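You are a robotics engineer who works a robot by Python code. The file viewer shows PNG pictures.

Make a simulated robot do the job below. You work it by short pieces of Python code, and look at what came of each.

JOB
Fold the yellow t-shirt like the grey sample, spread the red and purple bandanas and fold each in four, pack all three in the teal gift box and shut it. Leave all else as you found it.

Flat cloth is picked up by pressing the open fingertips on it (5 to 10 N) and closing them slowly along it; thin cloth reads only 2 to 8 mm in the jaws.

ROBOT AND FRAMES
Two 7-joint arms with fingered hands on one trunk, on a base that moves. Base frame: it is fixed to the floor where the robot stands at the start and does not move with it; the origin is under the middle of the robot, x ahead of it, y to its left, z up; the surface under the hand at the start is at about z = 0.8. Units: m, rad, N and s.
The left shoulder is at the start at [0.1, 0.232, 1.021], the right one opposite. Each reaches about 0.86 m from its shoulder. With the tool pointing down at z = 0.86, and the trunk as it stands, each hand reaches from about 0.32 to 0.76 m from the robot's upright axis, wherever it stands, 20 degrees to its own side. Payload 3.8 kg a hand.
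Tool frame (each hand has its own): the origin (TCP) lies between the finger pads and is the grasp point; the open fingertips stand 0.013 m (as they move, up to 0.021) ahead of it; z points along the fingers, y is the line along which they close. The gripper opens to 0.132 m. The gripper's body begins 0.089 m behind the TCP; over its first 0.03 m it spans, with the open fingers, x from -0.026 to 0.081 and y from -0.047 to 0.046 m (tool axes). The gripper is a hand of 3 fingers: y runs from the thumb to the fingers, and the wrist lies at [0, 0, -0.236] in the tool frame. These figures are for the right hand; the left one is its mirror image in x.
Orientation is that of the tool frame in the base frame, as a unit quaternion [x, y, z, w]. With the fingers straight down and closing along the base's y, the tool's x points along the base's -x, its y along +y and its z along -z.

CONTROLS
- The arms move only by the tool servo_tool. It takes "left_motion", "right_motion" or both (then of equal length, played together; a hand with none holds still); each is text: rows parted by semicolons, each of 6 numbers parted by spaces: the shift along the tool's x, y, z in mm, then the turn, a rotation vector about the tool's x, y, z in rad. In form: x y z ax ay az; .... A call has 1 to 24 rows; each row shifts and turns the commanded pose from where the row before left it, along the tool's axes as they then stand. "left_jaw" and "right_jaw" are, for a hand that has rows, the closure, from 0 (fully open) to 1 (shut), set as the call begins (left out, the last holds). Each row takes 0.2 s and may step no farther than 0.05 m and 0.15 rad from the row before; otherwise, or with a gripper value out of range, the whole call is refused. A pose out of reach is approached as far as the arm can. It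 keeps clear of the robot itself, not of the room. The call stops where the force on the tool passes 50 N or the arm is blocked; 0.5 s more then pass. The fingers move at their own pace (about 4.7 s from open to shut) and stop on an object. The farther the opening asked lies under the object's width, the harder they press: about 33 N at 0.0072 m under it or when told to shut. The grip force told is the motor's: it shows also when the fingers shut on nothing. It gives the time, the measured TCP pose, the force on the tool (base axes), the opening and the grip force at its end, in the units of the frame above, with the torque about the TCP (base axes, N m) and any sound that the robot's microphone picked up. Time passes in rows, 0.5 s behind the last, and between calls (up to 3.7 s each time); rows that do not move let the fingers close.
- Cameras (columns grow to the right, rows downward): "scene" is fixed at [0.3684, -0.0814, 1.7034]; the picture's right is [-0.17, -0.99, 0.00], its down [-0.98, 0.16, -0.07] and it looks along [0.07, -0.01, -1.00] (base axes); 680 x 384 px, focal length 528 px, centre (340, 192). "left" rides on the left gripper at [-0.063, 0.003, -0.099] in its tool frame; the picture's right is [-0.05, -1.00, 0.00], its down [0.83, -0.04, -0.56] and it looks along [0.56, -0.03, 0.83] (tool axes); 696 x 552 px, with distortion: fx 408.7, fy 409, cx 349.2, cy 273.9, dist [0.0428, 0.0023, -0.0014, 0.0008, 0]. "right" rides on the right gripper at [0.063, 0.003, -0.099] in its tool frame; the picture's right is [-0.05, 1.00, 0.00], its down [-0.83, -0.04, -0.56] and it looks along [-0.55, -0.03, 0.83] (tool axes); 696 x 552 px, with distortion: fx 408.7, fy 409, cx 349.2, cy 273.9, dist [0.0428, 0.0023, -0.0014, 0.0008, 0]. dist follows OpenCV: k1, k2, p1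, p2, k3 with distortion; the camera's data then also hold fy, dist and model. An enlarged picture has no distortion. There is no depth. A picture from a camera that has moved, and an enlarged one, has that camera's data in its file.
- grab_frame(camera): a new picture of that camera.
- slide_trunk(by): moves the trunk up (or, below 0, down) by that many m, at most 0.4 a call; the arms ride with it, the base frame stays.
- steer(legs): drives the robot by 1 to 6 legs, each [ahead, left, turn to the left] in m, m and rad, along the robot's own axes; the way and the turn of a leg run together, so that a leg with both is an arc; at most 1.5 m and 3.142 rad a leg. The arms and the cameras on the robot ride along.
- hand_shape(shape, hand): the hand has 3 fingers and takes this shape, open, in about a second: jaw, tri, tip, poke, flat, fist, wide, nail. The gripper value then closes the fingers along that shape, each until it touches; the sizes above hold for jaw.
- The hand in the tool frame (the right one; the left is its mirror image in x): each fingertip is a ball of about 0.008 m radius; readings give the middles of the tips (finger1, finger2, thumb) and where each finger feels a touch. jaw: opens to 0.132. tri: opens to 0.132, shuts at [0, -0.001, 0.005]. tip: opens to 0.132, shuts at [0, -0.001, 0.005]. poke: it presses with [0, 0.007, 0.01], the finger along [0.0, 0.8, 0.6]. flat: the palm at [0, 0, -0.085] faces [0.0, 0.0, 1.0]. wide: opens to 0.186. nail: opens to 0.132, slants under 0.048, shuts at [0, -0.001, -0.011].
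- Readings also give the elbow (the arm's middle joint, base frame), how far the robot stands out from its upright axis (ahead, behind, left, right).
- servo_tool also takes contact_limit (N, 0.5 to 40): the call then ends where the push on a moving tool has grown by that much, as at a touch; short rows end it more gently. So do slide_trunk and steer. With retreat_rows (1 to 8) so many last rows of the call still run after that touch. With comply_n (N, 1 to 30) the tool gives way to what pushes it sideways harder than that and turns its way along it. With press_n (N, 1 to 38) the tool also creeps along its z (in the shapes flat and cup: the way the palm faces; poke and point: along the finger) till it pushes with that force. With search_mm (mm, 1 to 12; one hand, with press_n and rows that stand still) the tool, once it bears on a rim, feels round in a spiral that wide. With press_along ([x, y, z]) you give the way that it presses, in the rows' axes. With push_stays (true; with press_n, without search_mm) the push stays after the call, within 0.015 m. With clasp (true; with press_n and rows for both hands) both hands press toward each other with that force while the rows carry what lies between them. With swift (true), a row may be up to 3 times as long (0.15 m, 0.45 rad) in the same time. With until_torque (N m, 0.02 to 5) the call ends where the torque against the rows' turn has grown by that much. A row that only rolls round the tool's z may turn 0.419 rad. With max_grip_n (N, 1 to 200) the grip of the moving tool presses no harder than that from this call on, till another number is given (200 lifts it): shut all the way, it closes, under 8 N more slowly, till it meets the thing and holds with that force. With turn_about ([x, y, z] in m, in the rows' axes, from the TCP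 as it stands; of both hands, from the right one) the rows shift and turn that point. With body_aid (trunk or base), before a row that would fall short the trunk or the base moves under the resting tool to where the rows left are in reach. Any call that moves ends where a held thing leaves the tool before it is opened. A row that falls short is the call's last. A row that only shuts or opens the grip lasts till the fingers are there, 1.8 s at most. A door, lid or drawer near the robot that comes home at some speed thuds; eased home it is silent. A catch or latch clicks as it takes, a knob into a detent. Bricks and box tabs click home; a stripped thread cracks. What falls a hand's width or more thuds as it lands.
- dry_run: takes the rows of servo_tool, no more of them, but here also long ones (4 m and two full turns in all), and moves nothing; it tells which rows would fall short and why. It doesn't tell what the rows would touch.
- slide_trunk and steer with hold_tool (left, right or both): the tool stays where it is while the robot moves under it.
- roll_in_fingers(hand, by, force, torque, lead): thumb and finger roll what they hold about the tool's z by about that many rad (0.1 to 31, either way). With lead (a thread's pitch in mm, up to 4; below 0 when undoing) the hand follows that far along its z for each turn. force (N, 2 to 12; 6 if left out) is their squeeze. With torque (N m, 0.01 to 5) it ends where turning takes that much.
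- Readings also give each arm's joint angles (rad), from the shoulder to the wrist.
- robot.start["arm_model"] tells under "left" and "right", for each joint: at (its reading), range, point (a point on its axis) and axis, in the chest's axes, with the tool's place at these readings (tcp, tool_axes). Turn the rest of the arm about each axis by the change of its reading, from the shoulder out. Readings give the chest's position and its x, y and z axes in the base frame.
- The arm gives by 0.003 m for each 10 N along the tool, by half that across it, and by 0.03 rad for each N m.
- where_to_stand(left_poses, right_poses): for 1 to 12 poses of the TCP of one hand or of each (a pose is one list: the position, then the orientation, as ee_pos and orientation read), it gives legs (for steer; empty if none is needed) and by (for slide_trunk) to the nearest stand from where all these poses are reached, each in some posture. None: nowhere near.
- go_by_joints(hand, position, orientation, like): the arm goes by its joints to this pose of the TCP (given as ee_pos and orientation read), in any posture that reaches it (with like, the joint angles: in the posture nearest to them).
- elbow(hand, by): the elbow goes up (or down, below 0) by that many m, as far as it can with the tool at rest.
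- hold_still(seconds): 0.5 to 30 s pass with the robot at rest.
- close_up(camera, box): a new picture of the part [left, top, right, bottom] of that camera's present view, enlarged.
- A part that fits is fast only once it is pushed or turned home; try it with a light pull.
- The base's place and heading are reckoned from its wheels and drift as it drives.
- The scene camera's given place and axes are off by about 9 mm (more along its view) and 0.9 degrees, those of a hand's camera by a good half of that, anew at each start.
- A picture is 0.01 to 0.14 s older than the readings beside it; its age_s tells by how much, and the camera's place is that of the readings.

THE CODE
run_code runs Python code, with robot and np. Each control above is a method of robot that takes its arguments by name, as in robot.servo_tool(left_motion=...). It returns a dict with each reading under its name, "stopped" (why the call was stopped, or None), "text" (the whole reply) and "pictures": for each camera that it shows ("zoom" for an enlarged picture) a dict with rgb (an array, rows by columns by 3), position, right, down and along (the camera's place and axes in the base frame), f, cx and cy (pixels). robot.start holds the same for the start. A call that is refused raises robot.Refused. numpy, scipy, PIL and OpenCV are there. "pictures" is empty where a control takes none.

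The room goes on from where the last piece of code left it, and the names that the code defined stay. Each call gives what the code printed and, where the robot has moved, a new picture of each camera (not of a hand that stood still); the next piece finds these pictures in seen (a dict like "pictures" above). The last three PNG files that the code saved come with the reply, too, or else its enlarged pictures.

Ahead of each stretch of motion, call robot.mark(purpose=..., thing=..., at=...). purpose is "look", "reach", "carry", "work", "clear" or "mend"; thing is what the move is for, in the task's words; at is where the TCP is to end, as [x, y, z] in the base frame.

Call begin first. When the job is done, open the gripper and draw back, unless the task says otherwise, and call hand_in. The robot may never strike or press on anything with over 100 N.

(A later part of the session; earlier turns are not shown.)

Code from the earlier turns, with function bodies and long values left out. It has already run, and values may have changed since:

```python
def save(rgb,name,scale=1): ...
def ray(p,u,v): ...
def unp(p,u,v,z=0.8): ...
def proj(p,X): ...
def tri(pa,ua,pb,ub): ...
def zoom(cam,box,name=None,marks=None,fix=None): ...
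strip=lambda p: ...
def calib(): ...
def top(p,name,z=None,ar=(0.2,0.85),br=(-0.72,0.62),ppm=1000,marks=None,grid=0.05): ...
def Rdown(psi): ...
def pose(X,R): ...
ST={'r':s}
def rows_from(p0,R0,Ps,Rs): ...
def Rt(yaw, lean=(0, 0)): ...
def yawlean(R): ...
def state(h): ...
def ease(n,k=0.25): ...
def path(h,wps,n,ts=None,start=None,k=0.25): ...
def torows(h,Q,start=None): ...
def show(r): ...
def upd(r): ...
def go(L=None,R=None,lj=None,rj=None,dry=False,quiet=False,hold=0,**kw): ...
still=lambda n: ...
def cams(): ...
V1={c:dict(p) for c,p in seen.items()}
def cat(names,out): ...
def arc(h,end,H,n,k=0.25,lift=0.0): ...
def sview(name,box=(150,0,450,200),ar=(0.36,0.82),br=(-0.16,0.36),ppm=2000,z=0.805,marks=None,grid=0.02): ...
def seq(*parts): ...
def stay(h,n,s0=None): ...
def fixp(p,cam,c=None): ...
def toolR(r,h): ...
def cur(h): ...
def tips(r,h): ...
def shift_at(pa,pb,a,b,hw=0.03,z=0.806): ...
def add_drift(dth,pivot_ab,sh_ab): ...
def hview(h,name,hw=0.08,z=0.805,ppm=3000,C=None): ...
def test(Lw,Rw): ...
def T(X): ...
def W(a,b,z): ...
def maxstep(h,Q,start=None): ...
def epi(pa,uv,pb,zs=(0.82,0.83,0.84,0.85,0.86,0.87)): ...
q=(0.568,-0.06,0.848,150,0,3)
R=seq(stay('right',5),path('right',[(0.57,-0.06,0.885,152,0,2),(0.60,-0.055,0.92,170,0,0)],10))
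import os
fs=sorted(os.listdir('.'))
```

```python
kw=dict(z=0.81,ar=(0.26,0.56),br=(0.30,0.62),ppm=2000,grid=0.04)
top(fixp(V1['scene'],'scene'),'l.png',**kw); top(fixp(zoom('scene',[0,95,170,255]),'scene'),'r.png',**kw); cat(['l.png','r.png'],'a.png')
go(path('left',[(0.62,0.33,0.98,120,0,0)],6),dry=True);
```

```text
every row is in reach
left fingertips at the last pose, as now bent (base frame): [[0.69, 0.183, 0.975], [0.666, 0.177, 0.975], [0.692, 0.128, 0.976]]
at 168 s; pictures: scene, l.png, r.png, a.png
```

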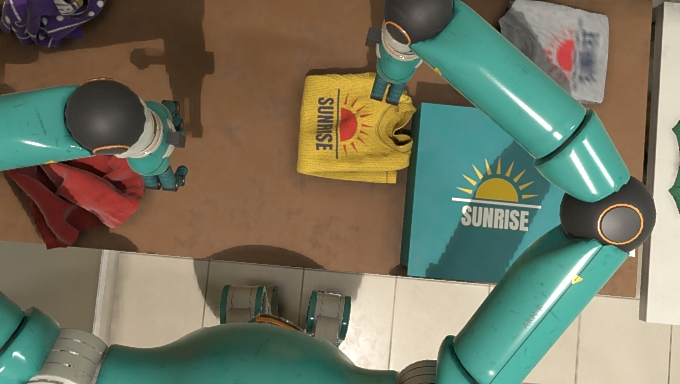

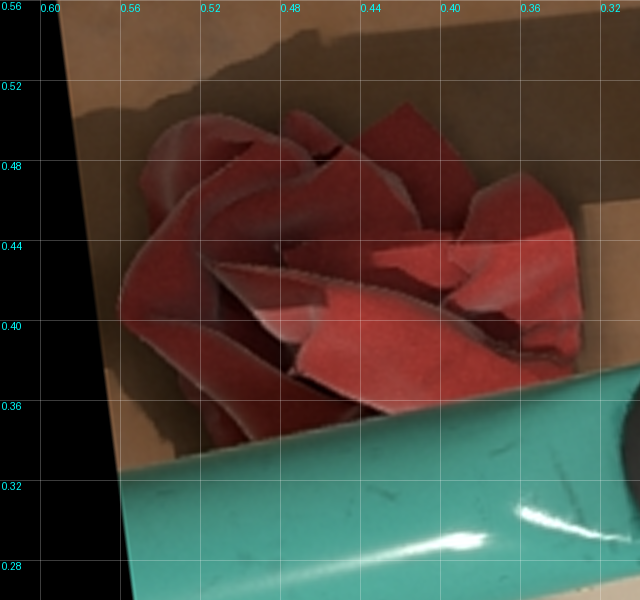

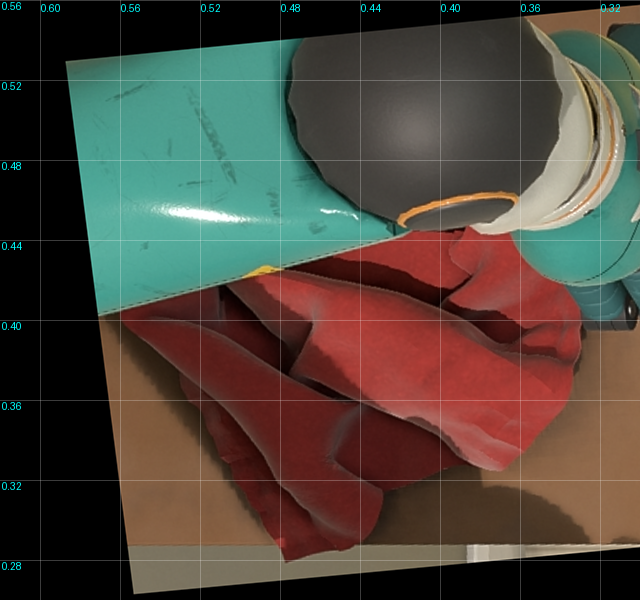

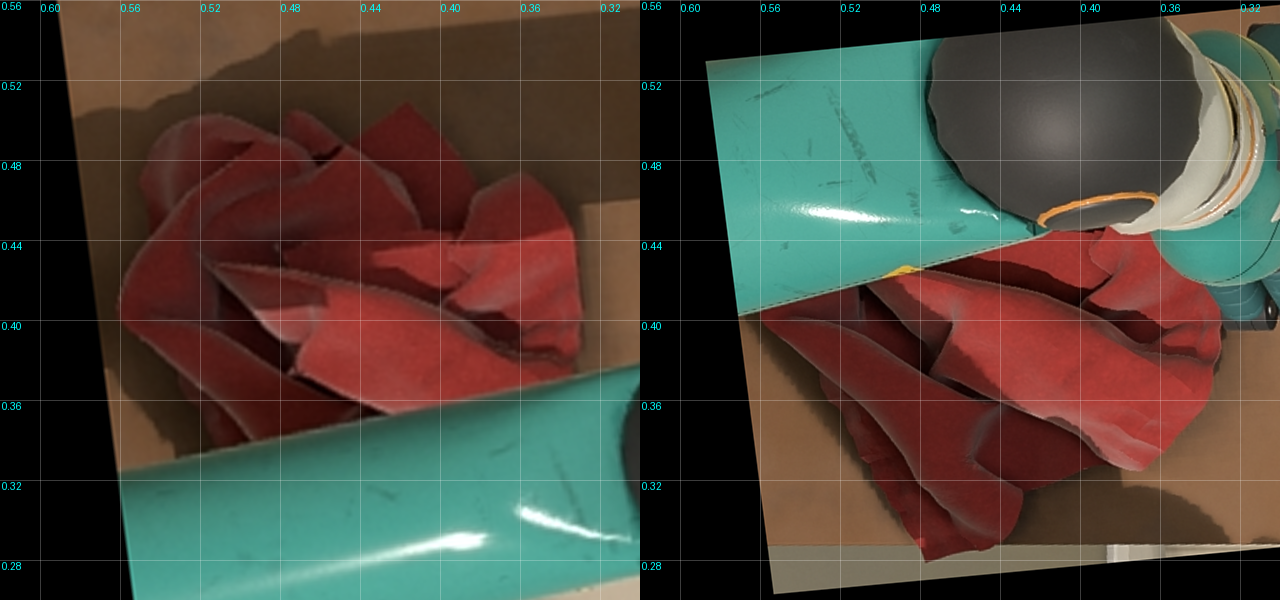

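```python
robot.mark(purpose='reach',thing='red bandana, far corner',at=list(W(0.492,0.417,0.815)))
L=path('left',[(0.50,0.37,0.925,180,0,0),(0.497,0.417,0.875,180,0,0)],12)
r=go(L,lj=0.81); print(r['stands out'])
hview('left','a.png',z=0.803,hw=0.09);
```

```text
t 170.9 stopped: None
  left [  0.4959   0.4175   0.8751 180.2092   0.       0.    ] F [0.0, 0.1, 0.0] gap 0.0243 grip 0.2 j [2.426, 1.717, -1.71, 2.046, -1.269, 1.522, 0.808] elb [0.2717 0.6112 1.118 ]
  right [  0.5995  -0.0553   0.9201 170.2515   0.2388   0.093 ] F [0.1, -0.1, 0.0] gap 0.0323 grip 0.1 j [2.384, 1.093, -1.506, 1.55, -1.23, 1.62, 1.134] elb [ 0.4042 -0.2854  1.1309]
  > left joints allow a turn about the tool's z of: [3.84, -2.094]
[0.63, 0.29, 0.59, 0.45]
at 171 s; pictures: scene, left, a.png
```

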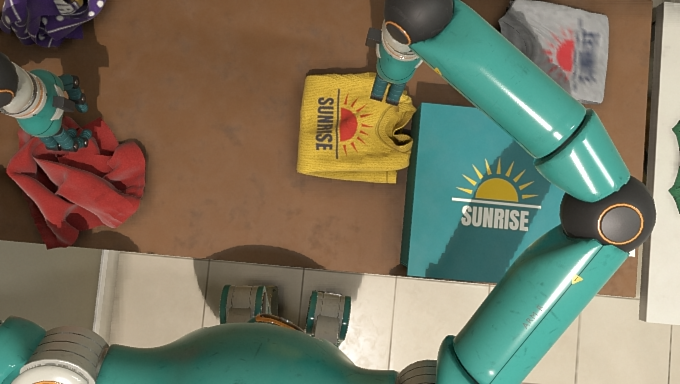

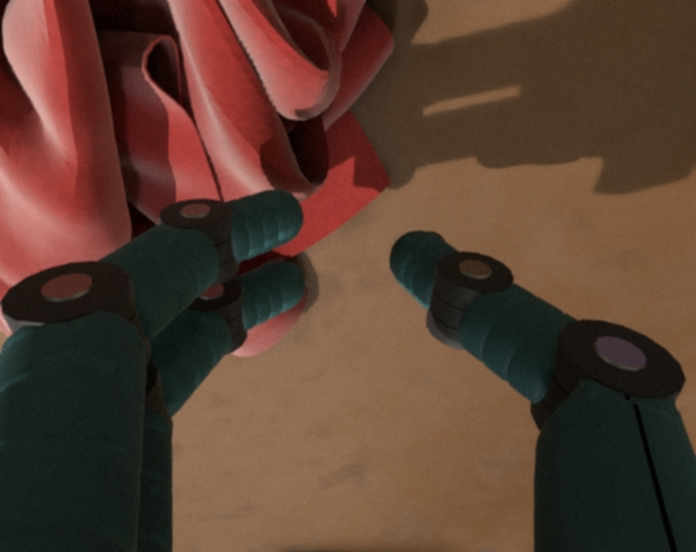

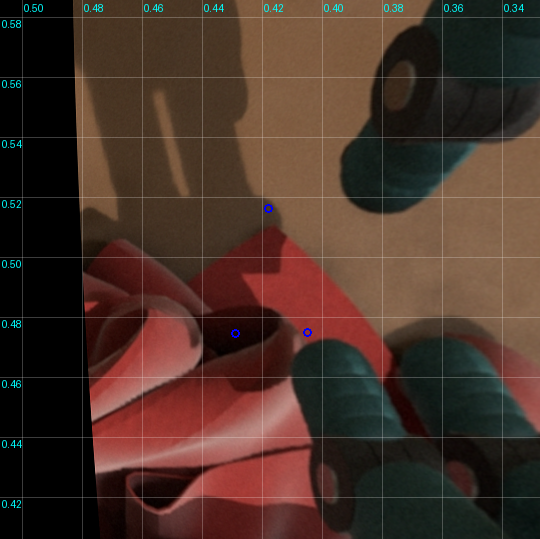

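```python
L=path('left',[(0.492,0.410,0.85,198,0,0),(0.490,0.409,0.826,200,0,0)],8)
r=go(L,lj=0.825,quiet=True)
r=go(still(7),press_n=6); print(r['stands out'])
```

```text
t 174.5 stopped: None
  left [  0.4895   0.4087   0.8183 200.0347  -0.1512   0.2069] F [-0.5, 0.4, 6.0] gap 0.023 grip 0.1 j [2.368, 1.693, -1.817, 2.112, -1.358, 1.363, 1.208] elb [0.2797 0.6091 1.111 ]
  right [  0.5992  -0.0553   0.9202 170.2515   0.3238   0.016 ] F [0.1, -0.2, 0.0] gap 0.0323 grip 0.2 j [2.382, 1.093, -1.506, 1.55, -1.23, 1.62, 1.134] elb [ 0.4042 -0.2854  1.1309]
  > left joints allow a turn about the tool's z of: [4.189, -1.745]
[0.63, 0.29, 0.59, 0.45]
at 175 s; pictures: scene, left
```

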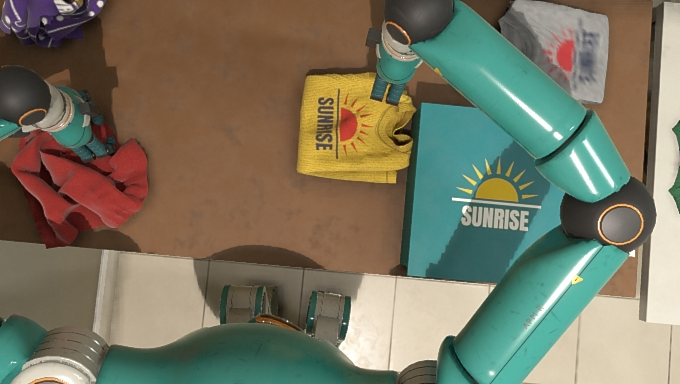

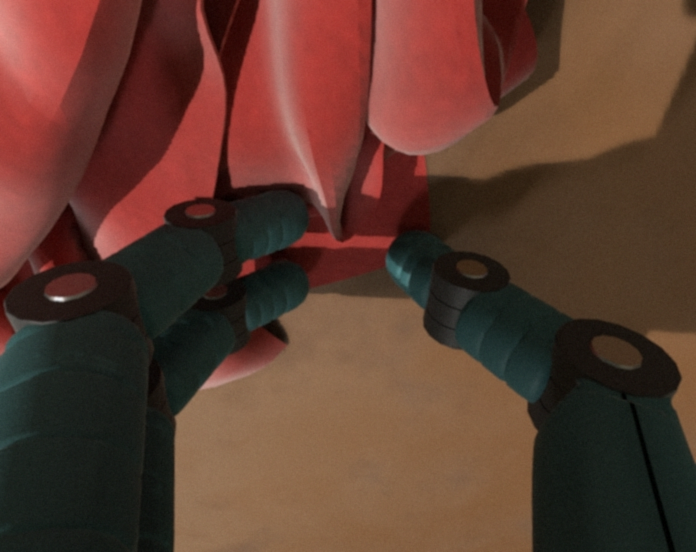

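```python
hview('left','a.png',z=0.805,hw=0.05,ppm=7000); print(T(tips(ST['r'],'left')))
```

```text
[[0.4677 0.4133 0.8138]
 [0.4761 0.3917 0.8125]
 [0.509  0.4154 0.8142]]
at 175 s; pictures: a.png
```

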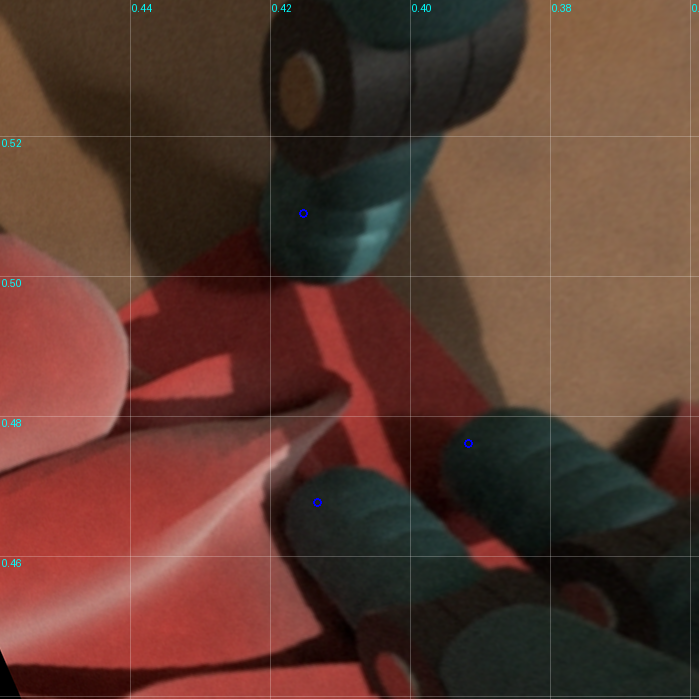

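```python
L=path('left',[(0.490,0.405,0.834,208,0,0),(0.486,0.4005,0.824,218,0,0)],6)
r=go(L,quiet=True)
r=go(still(6),press_n=6)
hview('left','a.png',z=0.805,hw=0.05,ppm=7000);
```

```text
t 177.5 stopped: None
  left [  0.4864   0.4005   0.818  217.8437   0.2537   0.0365] F [-0.3, 0.9, 6.4] gap 0.0237 grip 0.1 j [2.354, 1.684, -1.796, 2.136, -1.365, 1.36, 1.553] elb [0.2833 0.6079 1.1101]
  right [  0.5993  -0.0554   0.9201 170.2515   0.3238   0.016 ] F [0.2, -0.2, -0.1] gap 0.0323 grip 0.0 j [2.382, 1.093, -1.506, 1.55, -1.23, 1.62, 1.134] elb [ 0.4042 -0.2854  1.1309]
  > left joints allow a turn about the tool's z of: [4.538, -1.396]
at 178 s; pictures: scene, left, a.png
```

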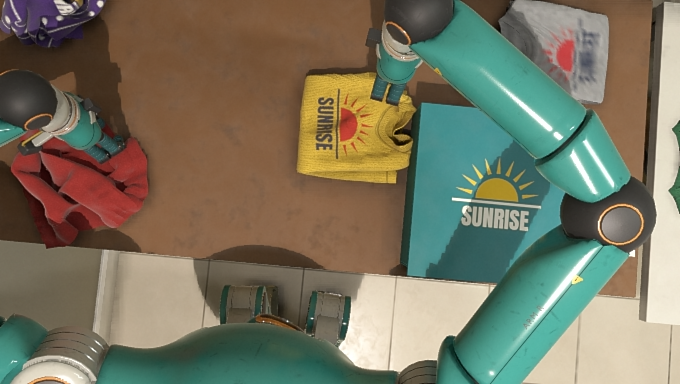

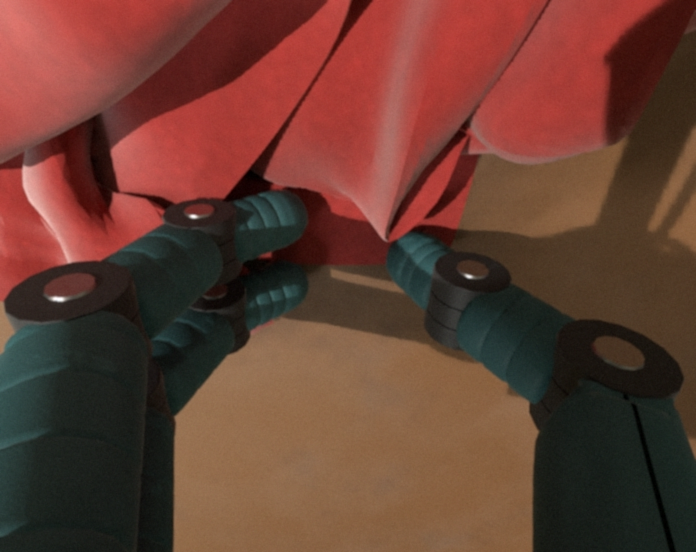

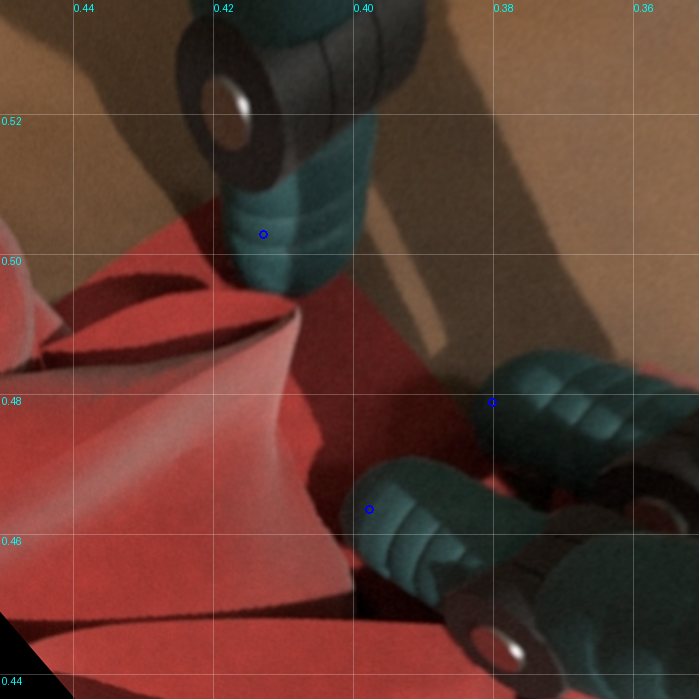

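```python
robot.mark(purpose='work',thing='red bandana, pinch corner',at=list(W(0.49,0.385,0.816)))
r=go('3 2.5 0 0 0 0; '*4+still(3),lj=1,press_n=6)
zoom('left',[220,130,480,370],'a.png');
```

```text
t 179.4 stopped: None
  left [  0.4867   0.384    0.8183 217.7485   0.2535   0.0363] F [0.1, -0.4, 4.0] gap 0.0 grip 32.6 j [2.353, 1.646, -1.782, 2.149, -1.363, 1.354, 1.604] elb [0.2938 0.6026 1.112 ]
  right [  0.5994  -0.0554   0.9201 170.2515   0.2388   0.093 ] F [0.2, -0.3, -0.3] gap 0.0323 grip 0.2 j [2.382, 1.093, -1.506, 1.55, -1.23, 1.62, 1.134] elb [ 0.4042 -0.2854  1.1309]
  > left joints allow a turn about the tool's z of: [4.538, -1.396]
at 180 s; pictures: scene, left, a.png
```

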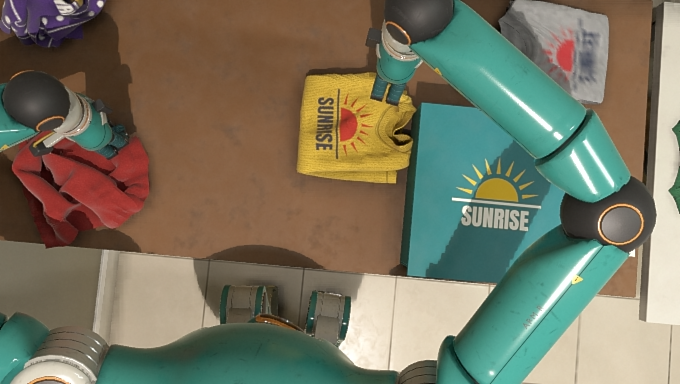

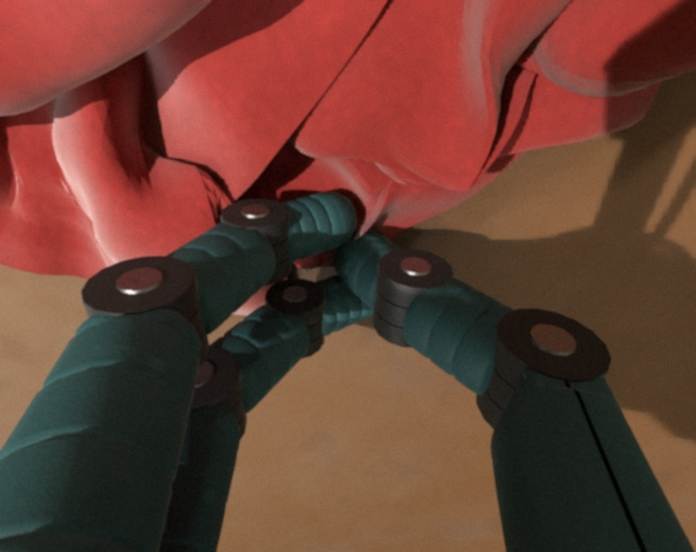

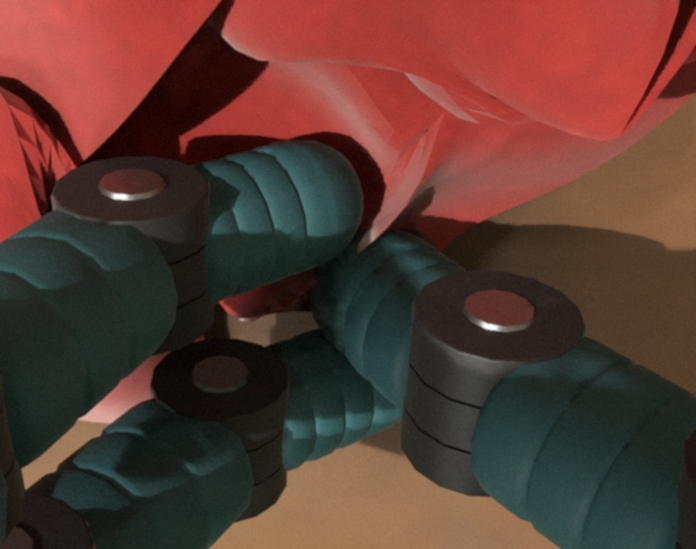

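```python
robot.mark(purpose='work',thing='red bandana, lift by a corner to spread',at=list(W(0.51,0.30,1.27)))
n=24
L=path('left',[(0.52,0.36,0.87,212,3,-2),(0.52,0.33,1.02,202,12,-8),(0.51,0.30,1.27,190,25,-15)],n,ts=[0.22,0.55,1])
R=path('right',[(0.56,-0.01,0.98,176,0,22),(0.51,0.07,1.02,180,0,50)],n)
print(maxstep('left',L),maxstep('right',R))
t=go(L,R,dry=True)
if 'every row' in t:
    r=go(L,R); print(r['stands out'])
```

```text
(np.float64(28.952728714233483), np.float64(0.04274166585429258)) (np.float64(9.905760950073446), np.float64(0.045323503836309925))
every row is in reach
left fingertips at the last pose, as now bent (base frame): [[0.571, 0.166, 1.258], [0.576, 0.144, 1.271], [0.578, 0.155, 1.268]]
right fingertips at the last pose, as now bent (base frame): [[0.486, -0.064, 1.008], [0.49, -0.05, 1.026], [0.535, -0.071, 1.018]]
t 184.9 stopped: None
  left [  0.5113   0.3028   1.2689 190.2246  24.8749 -14.8317] F [0.0, -0.4, -0.9] gap 0.0 grip 32.9 j [2.93, 1.283, -1.227, 1.332, -1.148, 1.969, 1.089] elb [0.3093 0.5085 1.238 ]
  right [  0.5105   0.0705   1.0201 179.7354   0.3155  49.6627] F [0.4, -0.3, -0.4] gap 0.0323 grip 0.0 j [2.201, 1.36, -1.171, 1.936, -0.822, 0.99, 1.044] elb [ 0.3565 -0.3603  1.105 ]
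  > left joints allow a turn about the tool's z of: [4.014, -1.92]
  > right joints allow a turn about the tool's z of: [2.443, -4.363]
[0.54, 0.29, 0.49, 0.52]
at 185 s; pictures: scene, right, left
```

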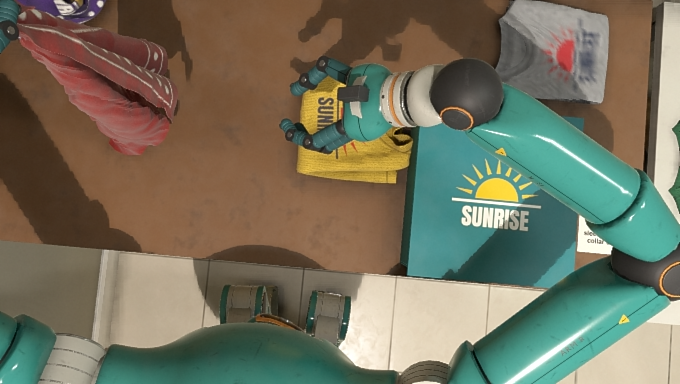

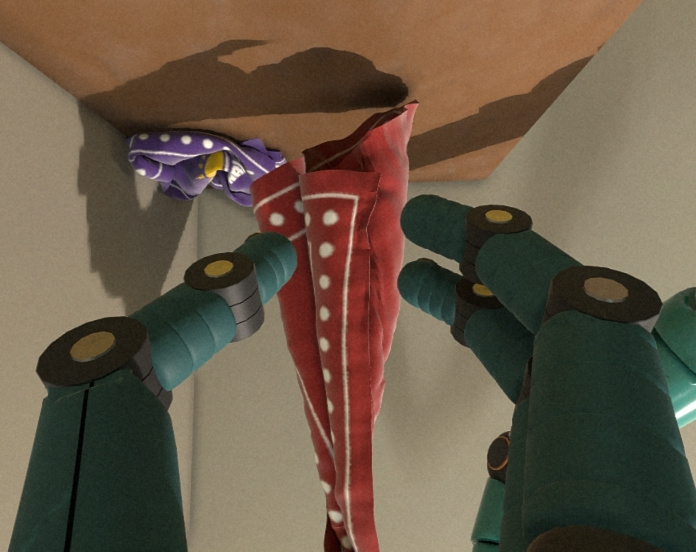

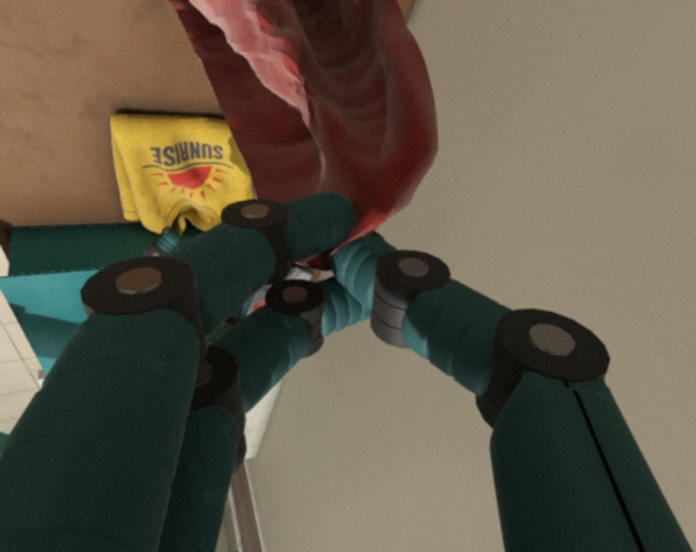

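```python
zc=fixp(zoom('right',[220,80,470,290],'a.png'),'right'); zb_=fixp(zoom('scene',[70,20,200,165],'b.png'),'scene')
```

```text
at 188 s; pictures: a.png, b.png
```

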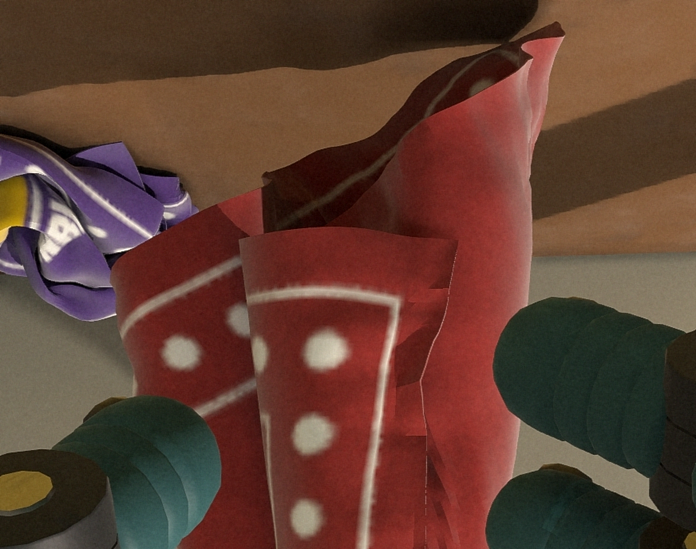

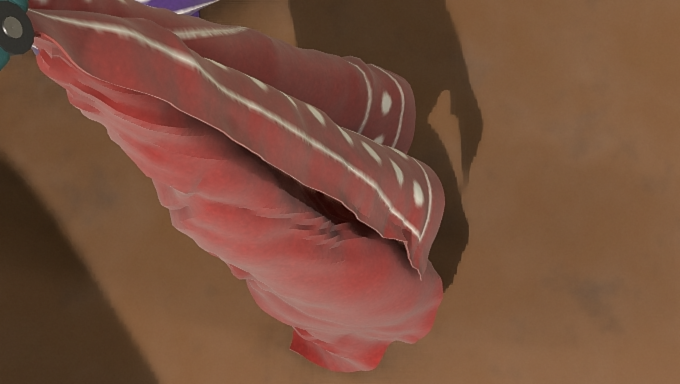

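```python
for nm,rr,sc in [('corner',(458,239),(421,279)),('border corner',(399,299),(420,238)),('dot1',(326,350),(418,194)),('dot2',(313,434),(398,172)),('dot3',(305,518),(372,153)),('bottom',(563,33),(289,346)),('other dot',(181,354),(386,103))]:
    X,e=tri(zc,rr,zb_,sc); print(nm,T(X),round(e,4),'dist from grip',np.linalg.norm(X-cur('left')[0]).round(3))
```

```text
corner [0.4853 0.2656 0.9284] 0.0038 dist from grip 0.344
border corner [0.5042 0.2626 0.9467] 0.0049 dist from grip 0.325
dot1 [0.5256 0.2617 0.9609] 0.0038 dist from grip 0.311
dot2 [0.5307 0.2651 0.9849] 0.0042 dist from grip 0.287
dot3 [0.534  0.2705 1.0089] 0.0034 dist from grip 0.263
bottom [0.4413 0.3792 0.8077] 0.0272 dist from grip 0.473
other dot [0.5739 0.2871 0.9535] 0.0054 dist from grip 0.322
at 188 s; pictures: none, as the robot has not moved
```

```python
robot.mark(purpose='reach',thing='red bandana, second corner',at=list(W(0.53,0.24,0.96)))
n=16
L=path('left',[(0.50,0.31,1.28,265,25,-12)],n)
R=path('right',[(0.52,0.12,0.975,180,0,70)],n)
print(maxstep('left',L),maxstep('right',R))
t=go(L,R,dry=True)
if 'every row' in t:
    r=go(L,R,rj=0.62,hold=4); print(r['stands out'])
    zc=fixp(zoom('right',[200,100,500,340],'a.png'),'right'); zb_=fixp(zoom('scene',[60,10,220,165],'b.png'),'scene')
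```

```text
(np.float64(1.3290974381135492), np.float64(0.09866894141521941)) (np.float64(5.156684981652457), np.float64(0.02700314796463553))
left hand would fall short: row 14 (row 14: joint 1, 6 at its end (1 is at the shoulder); short by 0.003 m and 0.087 rad; the last pose is in reach with the trunk moved by 0.05 m; with body_aid the robot looks for a place from which the rows are in reach)
left fingertips at the last pose, as now bent (base frame): [[0.553, 0.162, 1.27], [0.576, 0.166, 1.282], [0.567, 0.169, 1.276]]
right fingertips at the last pose, as now bent (base frame): [[0.51, -0.015, 0.963], [0.512, -0.007, 0.985], [0.558, -0.024, 0.974]]
at 188 s; pictures: scene
```

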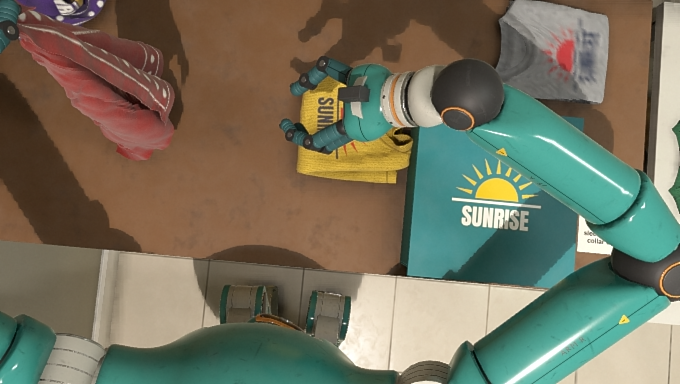

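```python
L=path('left',[(0.52,0.30,1.285,265,35,-16)],n)
t=go(L,R,dry=True)
if 'every row' in t:
    r=go(L,R,rj=0.62,hold=6); print(r['stands out'])
    zc=fixp(zoom('right',[200,100,500,340],'a.png'),'right'); zb_=fixp(zoom('scene',[60,10,220,165],'b.png'),'scene')
```

```text
every row is in reach
left fingertips at the last pose, as now bent (base frame): [[0.571, 0.146, 1.275], [0.593, 0.151, 1.289], [0.584, 0.153, 1.281]]
right fingertips at the last pose, as now bent (base frame): [[0.51, -0.015, 0.963], [0.512, -0.007, 0.985], [0.558, -0.024, 0.974]]
t 192.3 stopped: None
  left [  0.5197   0.2998   1.285  264.9134  34.8774 -16.0815] F [0.1, -0.5, -0.9] gap 0.0 grip 32.8 j [2.908, 1.326, -1.157, 1.44, -1.255, 1.873, 2.414] elb [0.3047 0.5207 1.232 ]
  right [  0.5195   0.1209   0.9761 180.1925  -0.0627  70.4374] F [0.1, -0.4, -0.5] gap 0.0499 grip 0.0 j [1.841, 1.279, -1.072, 2.005, -0.726, 0.586, 0.754] elb [ 0.3706 -0.3627  1.03  ]
  > left joints allow a turn about the tool's z of: [5.411, -0.524]
  > right joints allow a turn about the tool's z of: [3.665, -4.189]
[0.55, 0.29, 0.5, 0.52]
at 193 s; pictures: scene, right, left, a.png, b.png
```

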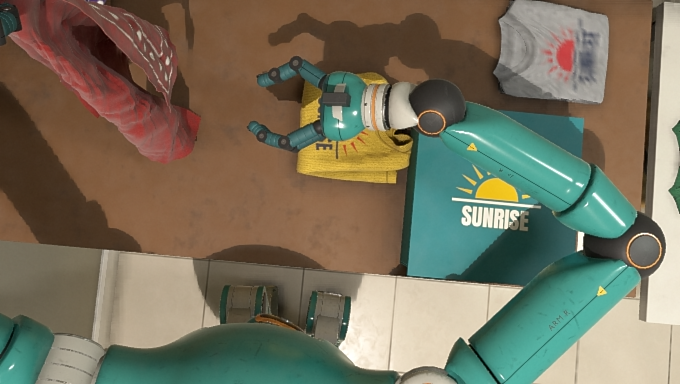

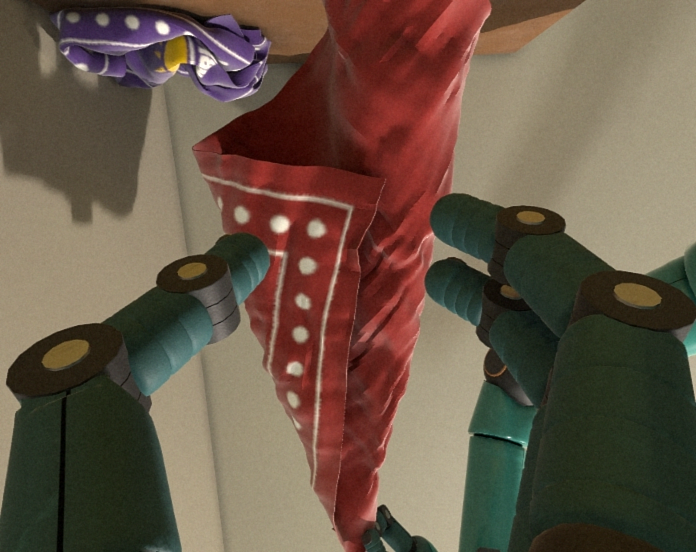

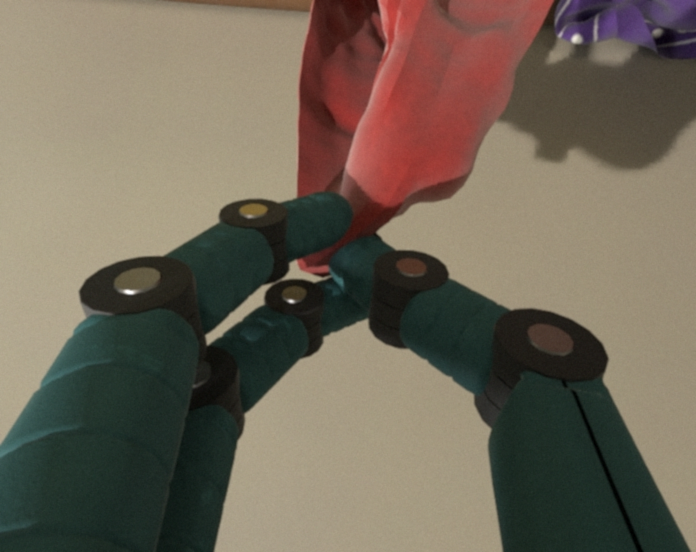

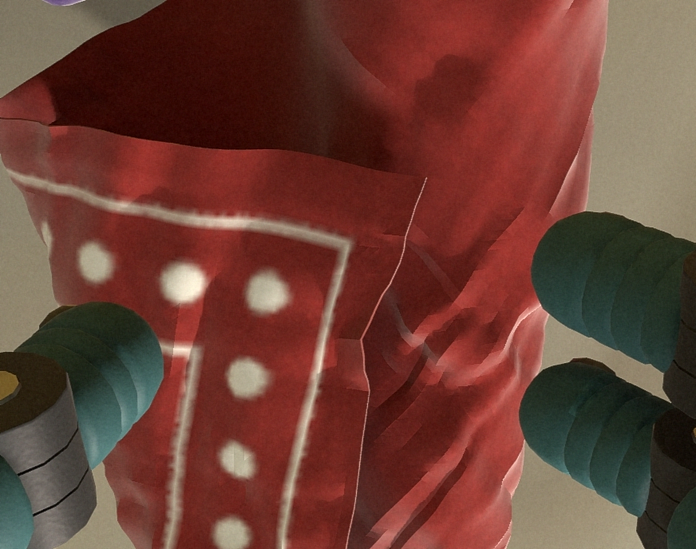

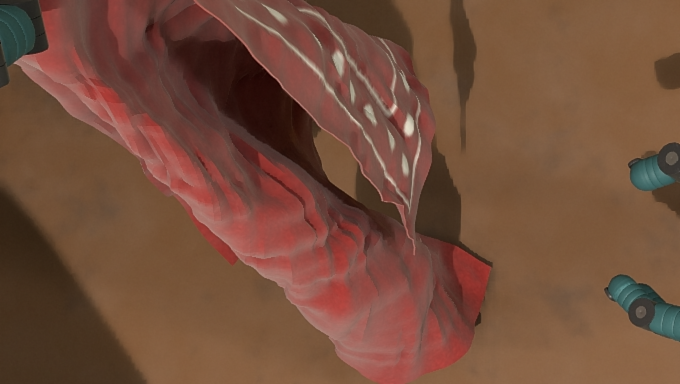

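```python
r=upd(robot.hold_still(seconds=4))
zc=fixp(zoom('right',[170,80,500,340],'a.png'),'right'); zb_=fixp(zoom('scene',[60,0,220,165],'b.png'),'scene')
```

```text
at 198 s; pictures: scene, a.png, b.png
```

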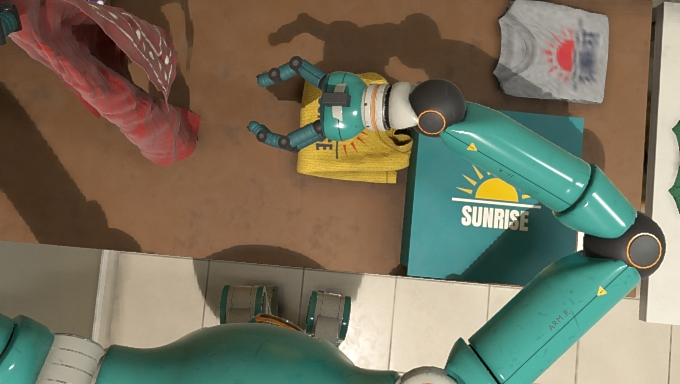

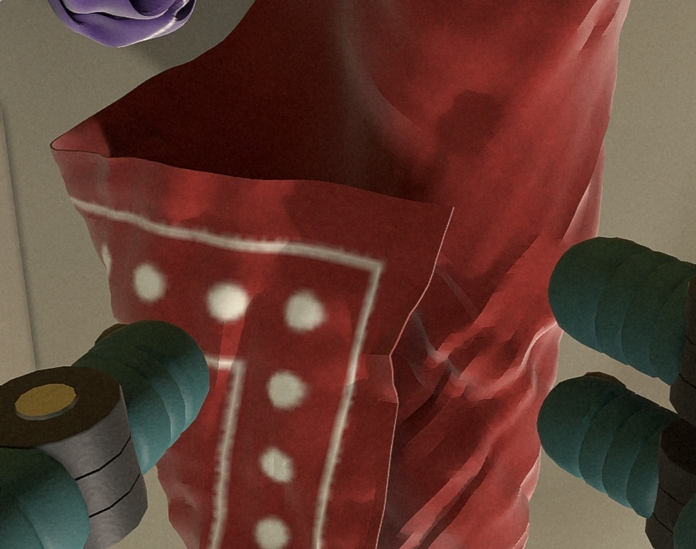

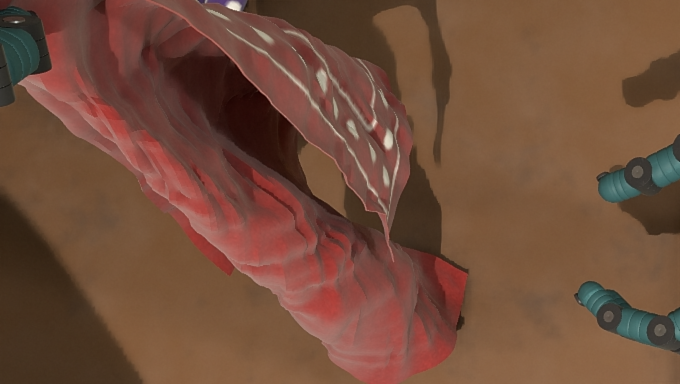

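```python
G={}
for nm,rr,sc in [('corner',(454,207),(393,261)),('border corner',(381,265),(388,213)),('dot1',(303,310),(386,175)),('dot2',(286,388),(373,152)),('dot3',(276,464),(352,129)),('dotb2',(228,302),(389,140)),('dotb3',(149,283),(383,99)),('edge kink',(390,357),(366,209))]:
    X,e=tri(zc,rr,zb_,sc); G[nm]=T(X); print(nm,T(X),round(e,4),'dist from grip',np.linalg.norm(X-cur('left')[0]).round(3))
save(robot.grab_frame(camera='left')['pictures']['left']['rgb'],'a.png')
```

```text
corner [0.5002 0.2531 0.9592] 0.003 dist from grip 0.33
border corner [0.5235 0.2542 0.9748] 0.0075 dist from grip 0.314
dot1 [0.545  0.2542 0.9863] 0.0041 dist from grip 0.303
dot2 [0.5517 0.2552 1.0095] 0.0041 dist from grip 0.281
dot3 [0.557  0.2593 1.0343] 0.0037 dist from grip 0.257
dotb2 [0.5668 0.256  0.9832] 0.0039 dist from grip 0.309
dotb3 [0.5921 0.2645 0.9776] 0.0049 dist from grip 0.318
edge kink [0.5205 0.2579 1.002 ] 0.0041 dist from grip 0.286
at 198 s; pictures: a.png
```

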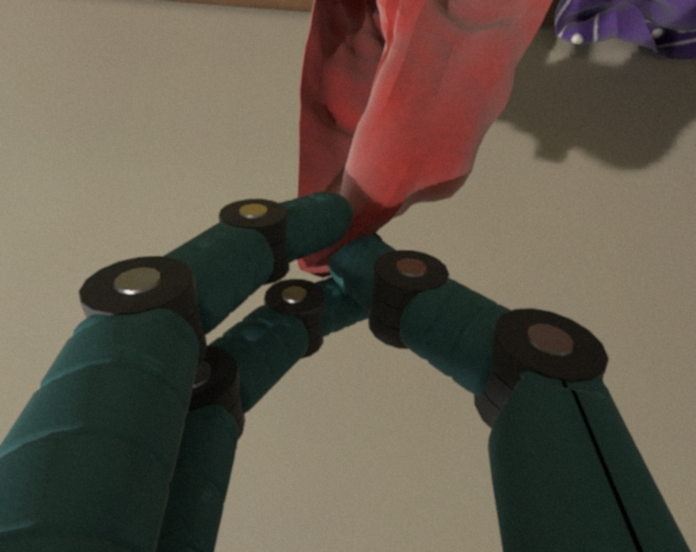

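```python
def azlean(az,el): return (el*np.cos(np.radians(az)),el*np.sin(np.radians(az)))
ln=azlean(50,70)
R=path('right',[(0.485,0.185,0.988,146,*azlean(56,70)),(0.503,0.228,0.982,140,*ln),(0.523,0.253,0.976,140,*ln)],16,ts=[0.55,0.8,1])
print(maxstep('right',R))
t=go(R=R,dry=True)
if 'every row' in t:
    r=go(R=R,rj=0.66,hold=2)
    zc=fixp(zoom('right',[200,120,500,380],'a.png'),'right'); zb_=fixp(zoom('scene',[100,30,240,165],'b.png'),'scene')
```

```text
(np.float64(15.804024803827662), np.float64(0.09814764388409943))
every row is in reach
right fingertips at the last pose, as now bent (base frame): [[0.552, 0.133, 0.963], [0.559, 0.137, 0.985], [0.593, 0.08, 0.974]]
t 201.9 stopped: None
  left [  0.5201   0.2999   1.2847 264.9134  34.8774 -16.0815] F [-0.1, -0.3, -0.9] gap 0.0 grip 32.6 j [2.911, 1.323, -1.155, 1.435, -1.255, 1.874, 2.412] elb [0.3049 0.5197 1.232 ]
  right [  0.5229   0.2533   0.9757 140.3394  44.7183  53.7431] F [0.3, -0.5, -0.5] gap 0.0451 grip 0.1 j [1.873, 0.653, -0.972, 2.22, -2.599, 1.234, 2.655] elb [ 0.4547 -0.1953  0.967 ]
  > right joints allow a turn about the tool's z of: [1.047, -6.283]
at 202 s; pictures: scene, right, a.png, b.png
```

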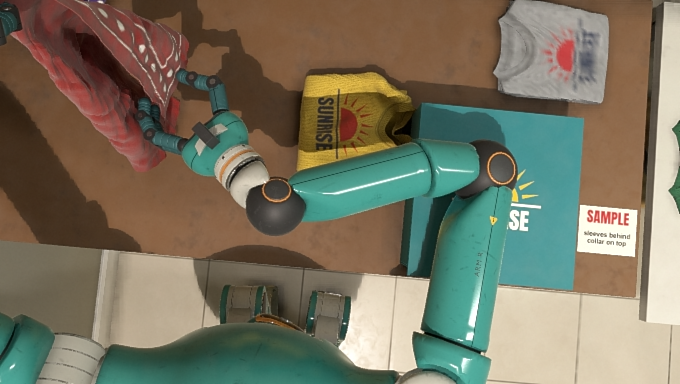

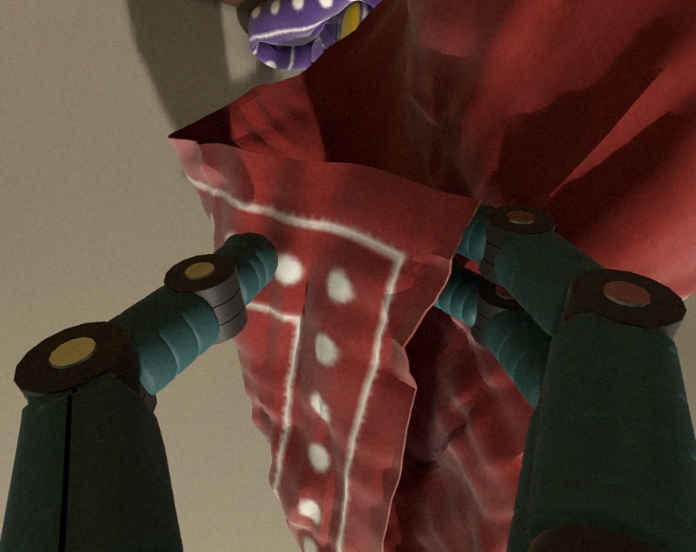

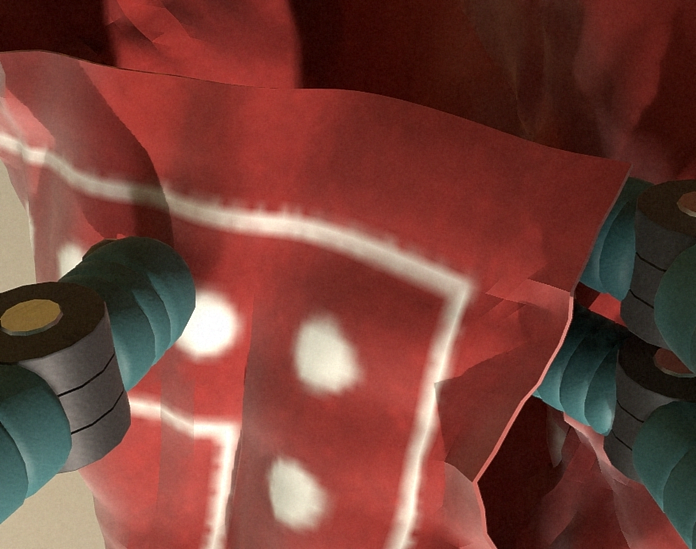

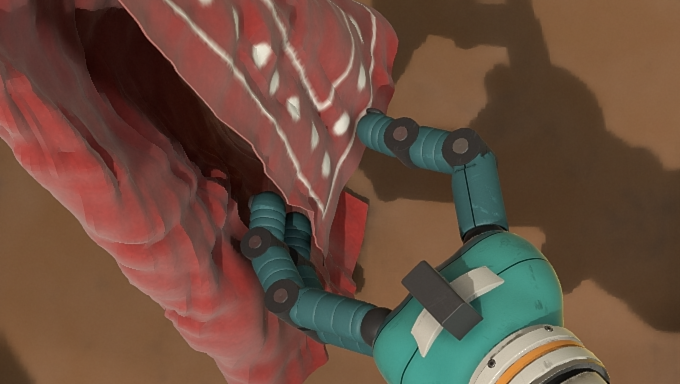

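```python
robot.mark(purpose='work',thing='red bandana, open it out',at=list(W(0.44,0.115,1.20)))
r=go(R=still(9),rj=1)
if r['right_grasp_force']>15:
    n=22; ts=[0.3,0.65,1]
    L=path('left',[(0.505,0.335,1.275,266,33,-15),(0.475,0.385,1.24,268,30,-13),(0.45,0.42,1.205,270,27,-10)],n,ts=ts)
    R=path('right',[(0.505,0.19,1.02,152,33,45),(0.475,0.135,1.11,168,25,28),(0.45,0.115,1.205,180,25,15)],n,ts=ts)
    print(maxstep('left',L),maxstep('right',R),np.linalg.norm(L[:,:3]-R[:,:3],axis=1).round(3))
    t=go(L,R,dry=True)
    if 'every row' in t:
        r=go(L,R,hold=2); print(r['stands out'])
```

```text
t 207.1 stopped: None
  left [  0.52     0.2998   1.2847 264.9134  34.8774 -16.0815] F [-0.1, -0.2, -1.3] gap 0.0 grip 32.7 j [2.911, 1.323, -1.155, 1.435, -1.255, 1.874, 2.412] elb [0.3049 0.5197 1.232 ]
  right [  0.5227   0.2533   0.9756 140.3394  44.7183  53.7431] F [0.4, -0.5, -0.3] gap 0.0 grip 33.1 j [1.873, 0.653, -0.974, 2.22, -2.601, 1.234, 2.655] elb [ 0.4547 -0.1953  0.967 ]
  > right joints allow a turn about the tool's z of: [1.047, -6.283]
(np.float64(11.704828063666719), np.float64(0.01234706442843804)) (np.float64(18.503483455825286), np.float64(0.07658237395119062)) [0.312 0.311 0.309 0.306 0.302 0.298 0.295 0.291 0.288 0.285 0.282 0.281
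 0.281 0.282 0.284 0.287 0.291 0.295 0.299 0.302 0.304 0.305]
every row is in reach
left fingertips at the last pose, as now bent (base frame): [[0.535, 0.28, 1.195], [0.557, 0.286, 1.207], [0.547, 0.288, 1.201]]
right fingertips at the last pose, as now bent (base frame): [[0.461, -0.018, 1.195], [0.466, 0.004, 1.203], [0.468, -0.009, 1.203]]
t 212.1 stopped: None
  left [  0.4498   0.4196   1.2047 270.0923  27.2603 -10.4358] F [-0.5, -2.2, -0.4] gap 0.0 grip 32.5 j [2.901, 1.702, -1.204, 1.707, -1.108, 2.012, 2.407] elb [0.2404 0.6015 1.1689]
  right [  0.4501   0.115    1.2044 179.9597  24.8216  15.173 ] F [1.1, 1.7, -0.4] gap 0.0 grip 33.2 j [2.74, 0.808, -0.892, 1.578, -1.292, 1.906, 1.552] elb [ 0.3789 -0.1865  1.2342]
  > left joints allow a turn about the tool's z of: [5.411, -0.524]
  > right joints allow a turn about the tool's z of: [1.396, -4.538]
[0.44, 0.29, 0.58, 0.35]
at 212 s; pictures: scene, right, left
```

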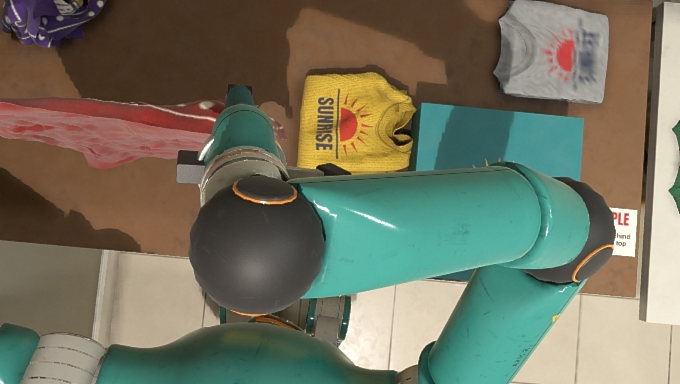

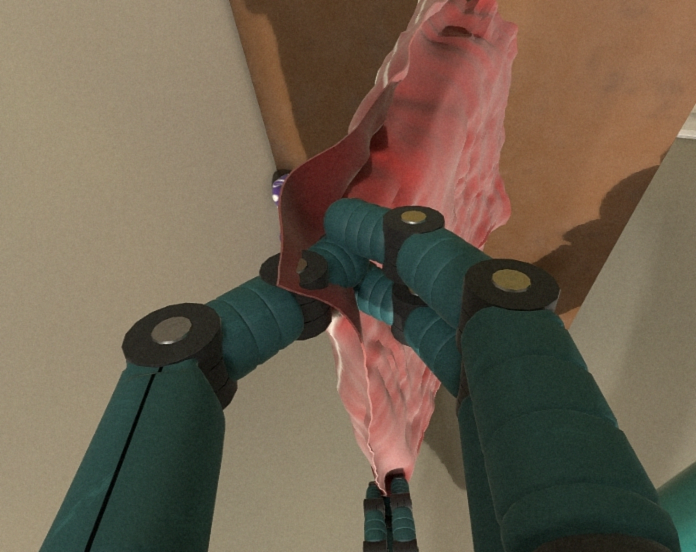

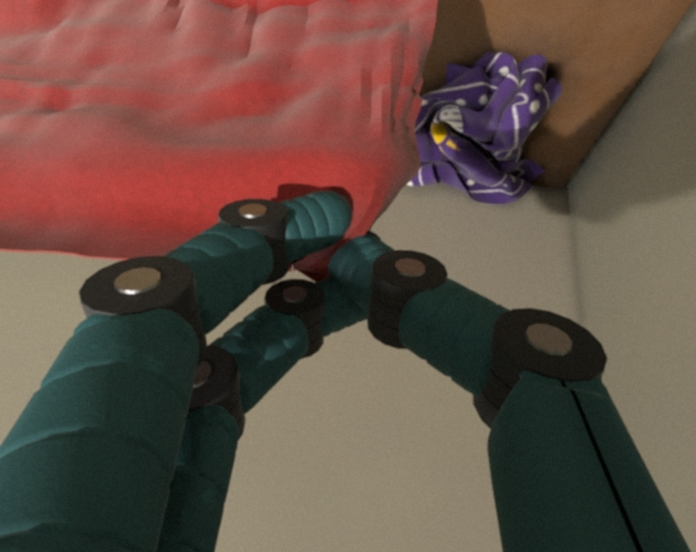

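```python
Lp=fixp(seen['left'],'left'); print('table far-left corner',T(unp(Lp,568,187)))
robot.mark(purpose='work',thing='red bandana, spread on the table',at=list(W(0.75,0.255,0.826)))
prof=[(0.435,1.165,0.275,27),(0.485,1.115,0.272,26),(0.60,0.995,0.266,24),(0.695,0.895,0.26,24),(0.748,0.828,0.257,25)]
n=24; ts=[0.12,0.27,0.57,0.82,1]
L=path('left',[(a+0.011,b+0.149,z,y,l+2,-10) for (a,z,b,l),y in zip(prof,(268,262,245,230,222))],n,ts=ts,k=0.15)
R=path('right',[(a-0.011,b-0.149,z,y,l,12) for (a,z,b,l),y in zip(prof,(180,178,168,160,156))],n,ts=ts,k=0.15)
print(maxstep('left',L),maxstep('right',R))
t=go(L,R,dry=True)
```

```text
table far-left corner [0.8146 0.6624 0.8   ]
(np.float64(26.62541830657314), np.float64(0.0514)) (np.float64(26.62357789629335), np.float64(0.03210186910446181))
every row is in reach
left fingertips at the last pose, as now bent (base frame): [[0.831, 0.198, 0.815], [0.847, 0.184, 0.831], [0.842, 0.194, 0.826]]
right fingertips at the last pose, as now bent (base frame): [[0.734, -0.101, 0.82], [0.745, -0.081, 0.827], [0.741, -0.094, 0.827]]
at 212 s; pictures: scene
```

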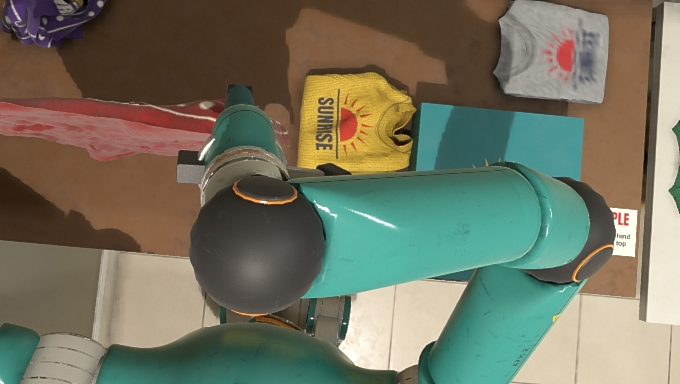

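```python
CT={}
for h in('left','right'):
    p=fixp(robot.grab_frame(camera=h)['pictures'][h],h); P_,R_=cur(h)
    CT[h]=dict(strip(p)); CT[h]['position']=R_.T@(p['position']-P_)
    for k in('right','down','along'): CT[h][k]=R_.T@p[k]
def camat(h,s_):
    P_,R_=W(*s_[:3]),Rt(s_[3],s_[4:6]); q=dict(CT[h]); q['position']=P_+R_@CT[h]['position']
    for k in('right','down','along'): q[k]=R_@CT[h][k]
    return q
c1=camat('right',(0.5105,0.0705,1.0201,179.7354,0.3155,49.6627))
print('near-left corner',T(unp(c1,487,182)),'near edge',T(unp(c1,640,5)),'left edge',T(unp(c1,420,178)),'far edge',T(unp(c1,78,100)))
print('left edge from left cam',T(unp(Lp,690,15)),T(unp(Lp,630,105)))
for c,uv in((c1,(198,300)),(Lp,(577,270))):
    o,d=ray(c,*uv); print(T(o),T(d),[T(o+d*(a-T(o)[0])/T(d)[0])[1].round(3) for a in(0.805,0.815,0.825)])
c2=camat('left',(0.5197,0.2998,1.285,264.9134,34.8774,-16.0815))
```

```text
near-left corner [0.2734 0.6882 0.8   ] near edge [0.278  0.2735 0.8   ] left edge [0.3998 0.6455 0.8   ] far edge [0.7938 0.3555 0.8   ]
left edge from left cam [0.5798 0.6612 0.8   ] [0.6757 0.6659 0.8   ]
[ 0.5062 -0.0465  1.0393] [ 0.3779  0.9239 -0.06  ] [np.float64(0.684), np.float64(0.709), np.float64(0.733)]
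[0.3497 0.429  1.2622] [ 0.7587  0.3878 -0.5234] [np.float64(0.662), np.float64(0.667), np.float64(0.672)]
at 214 s; pictures: none, as the robot has not moved
```

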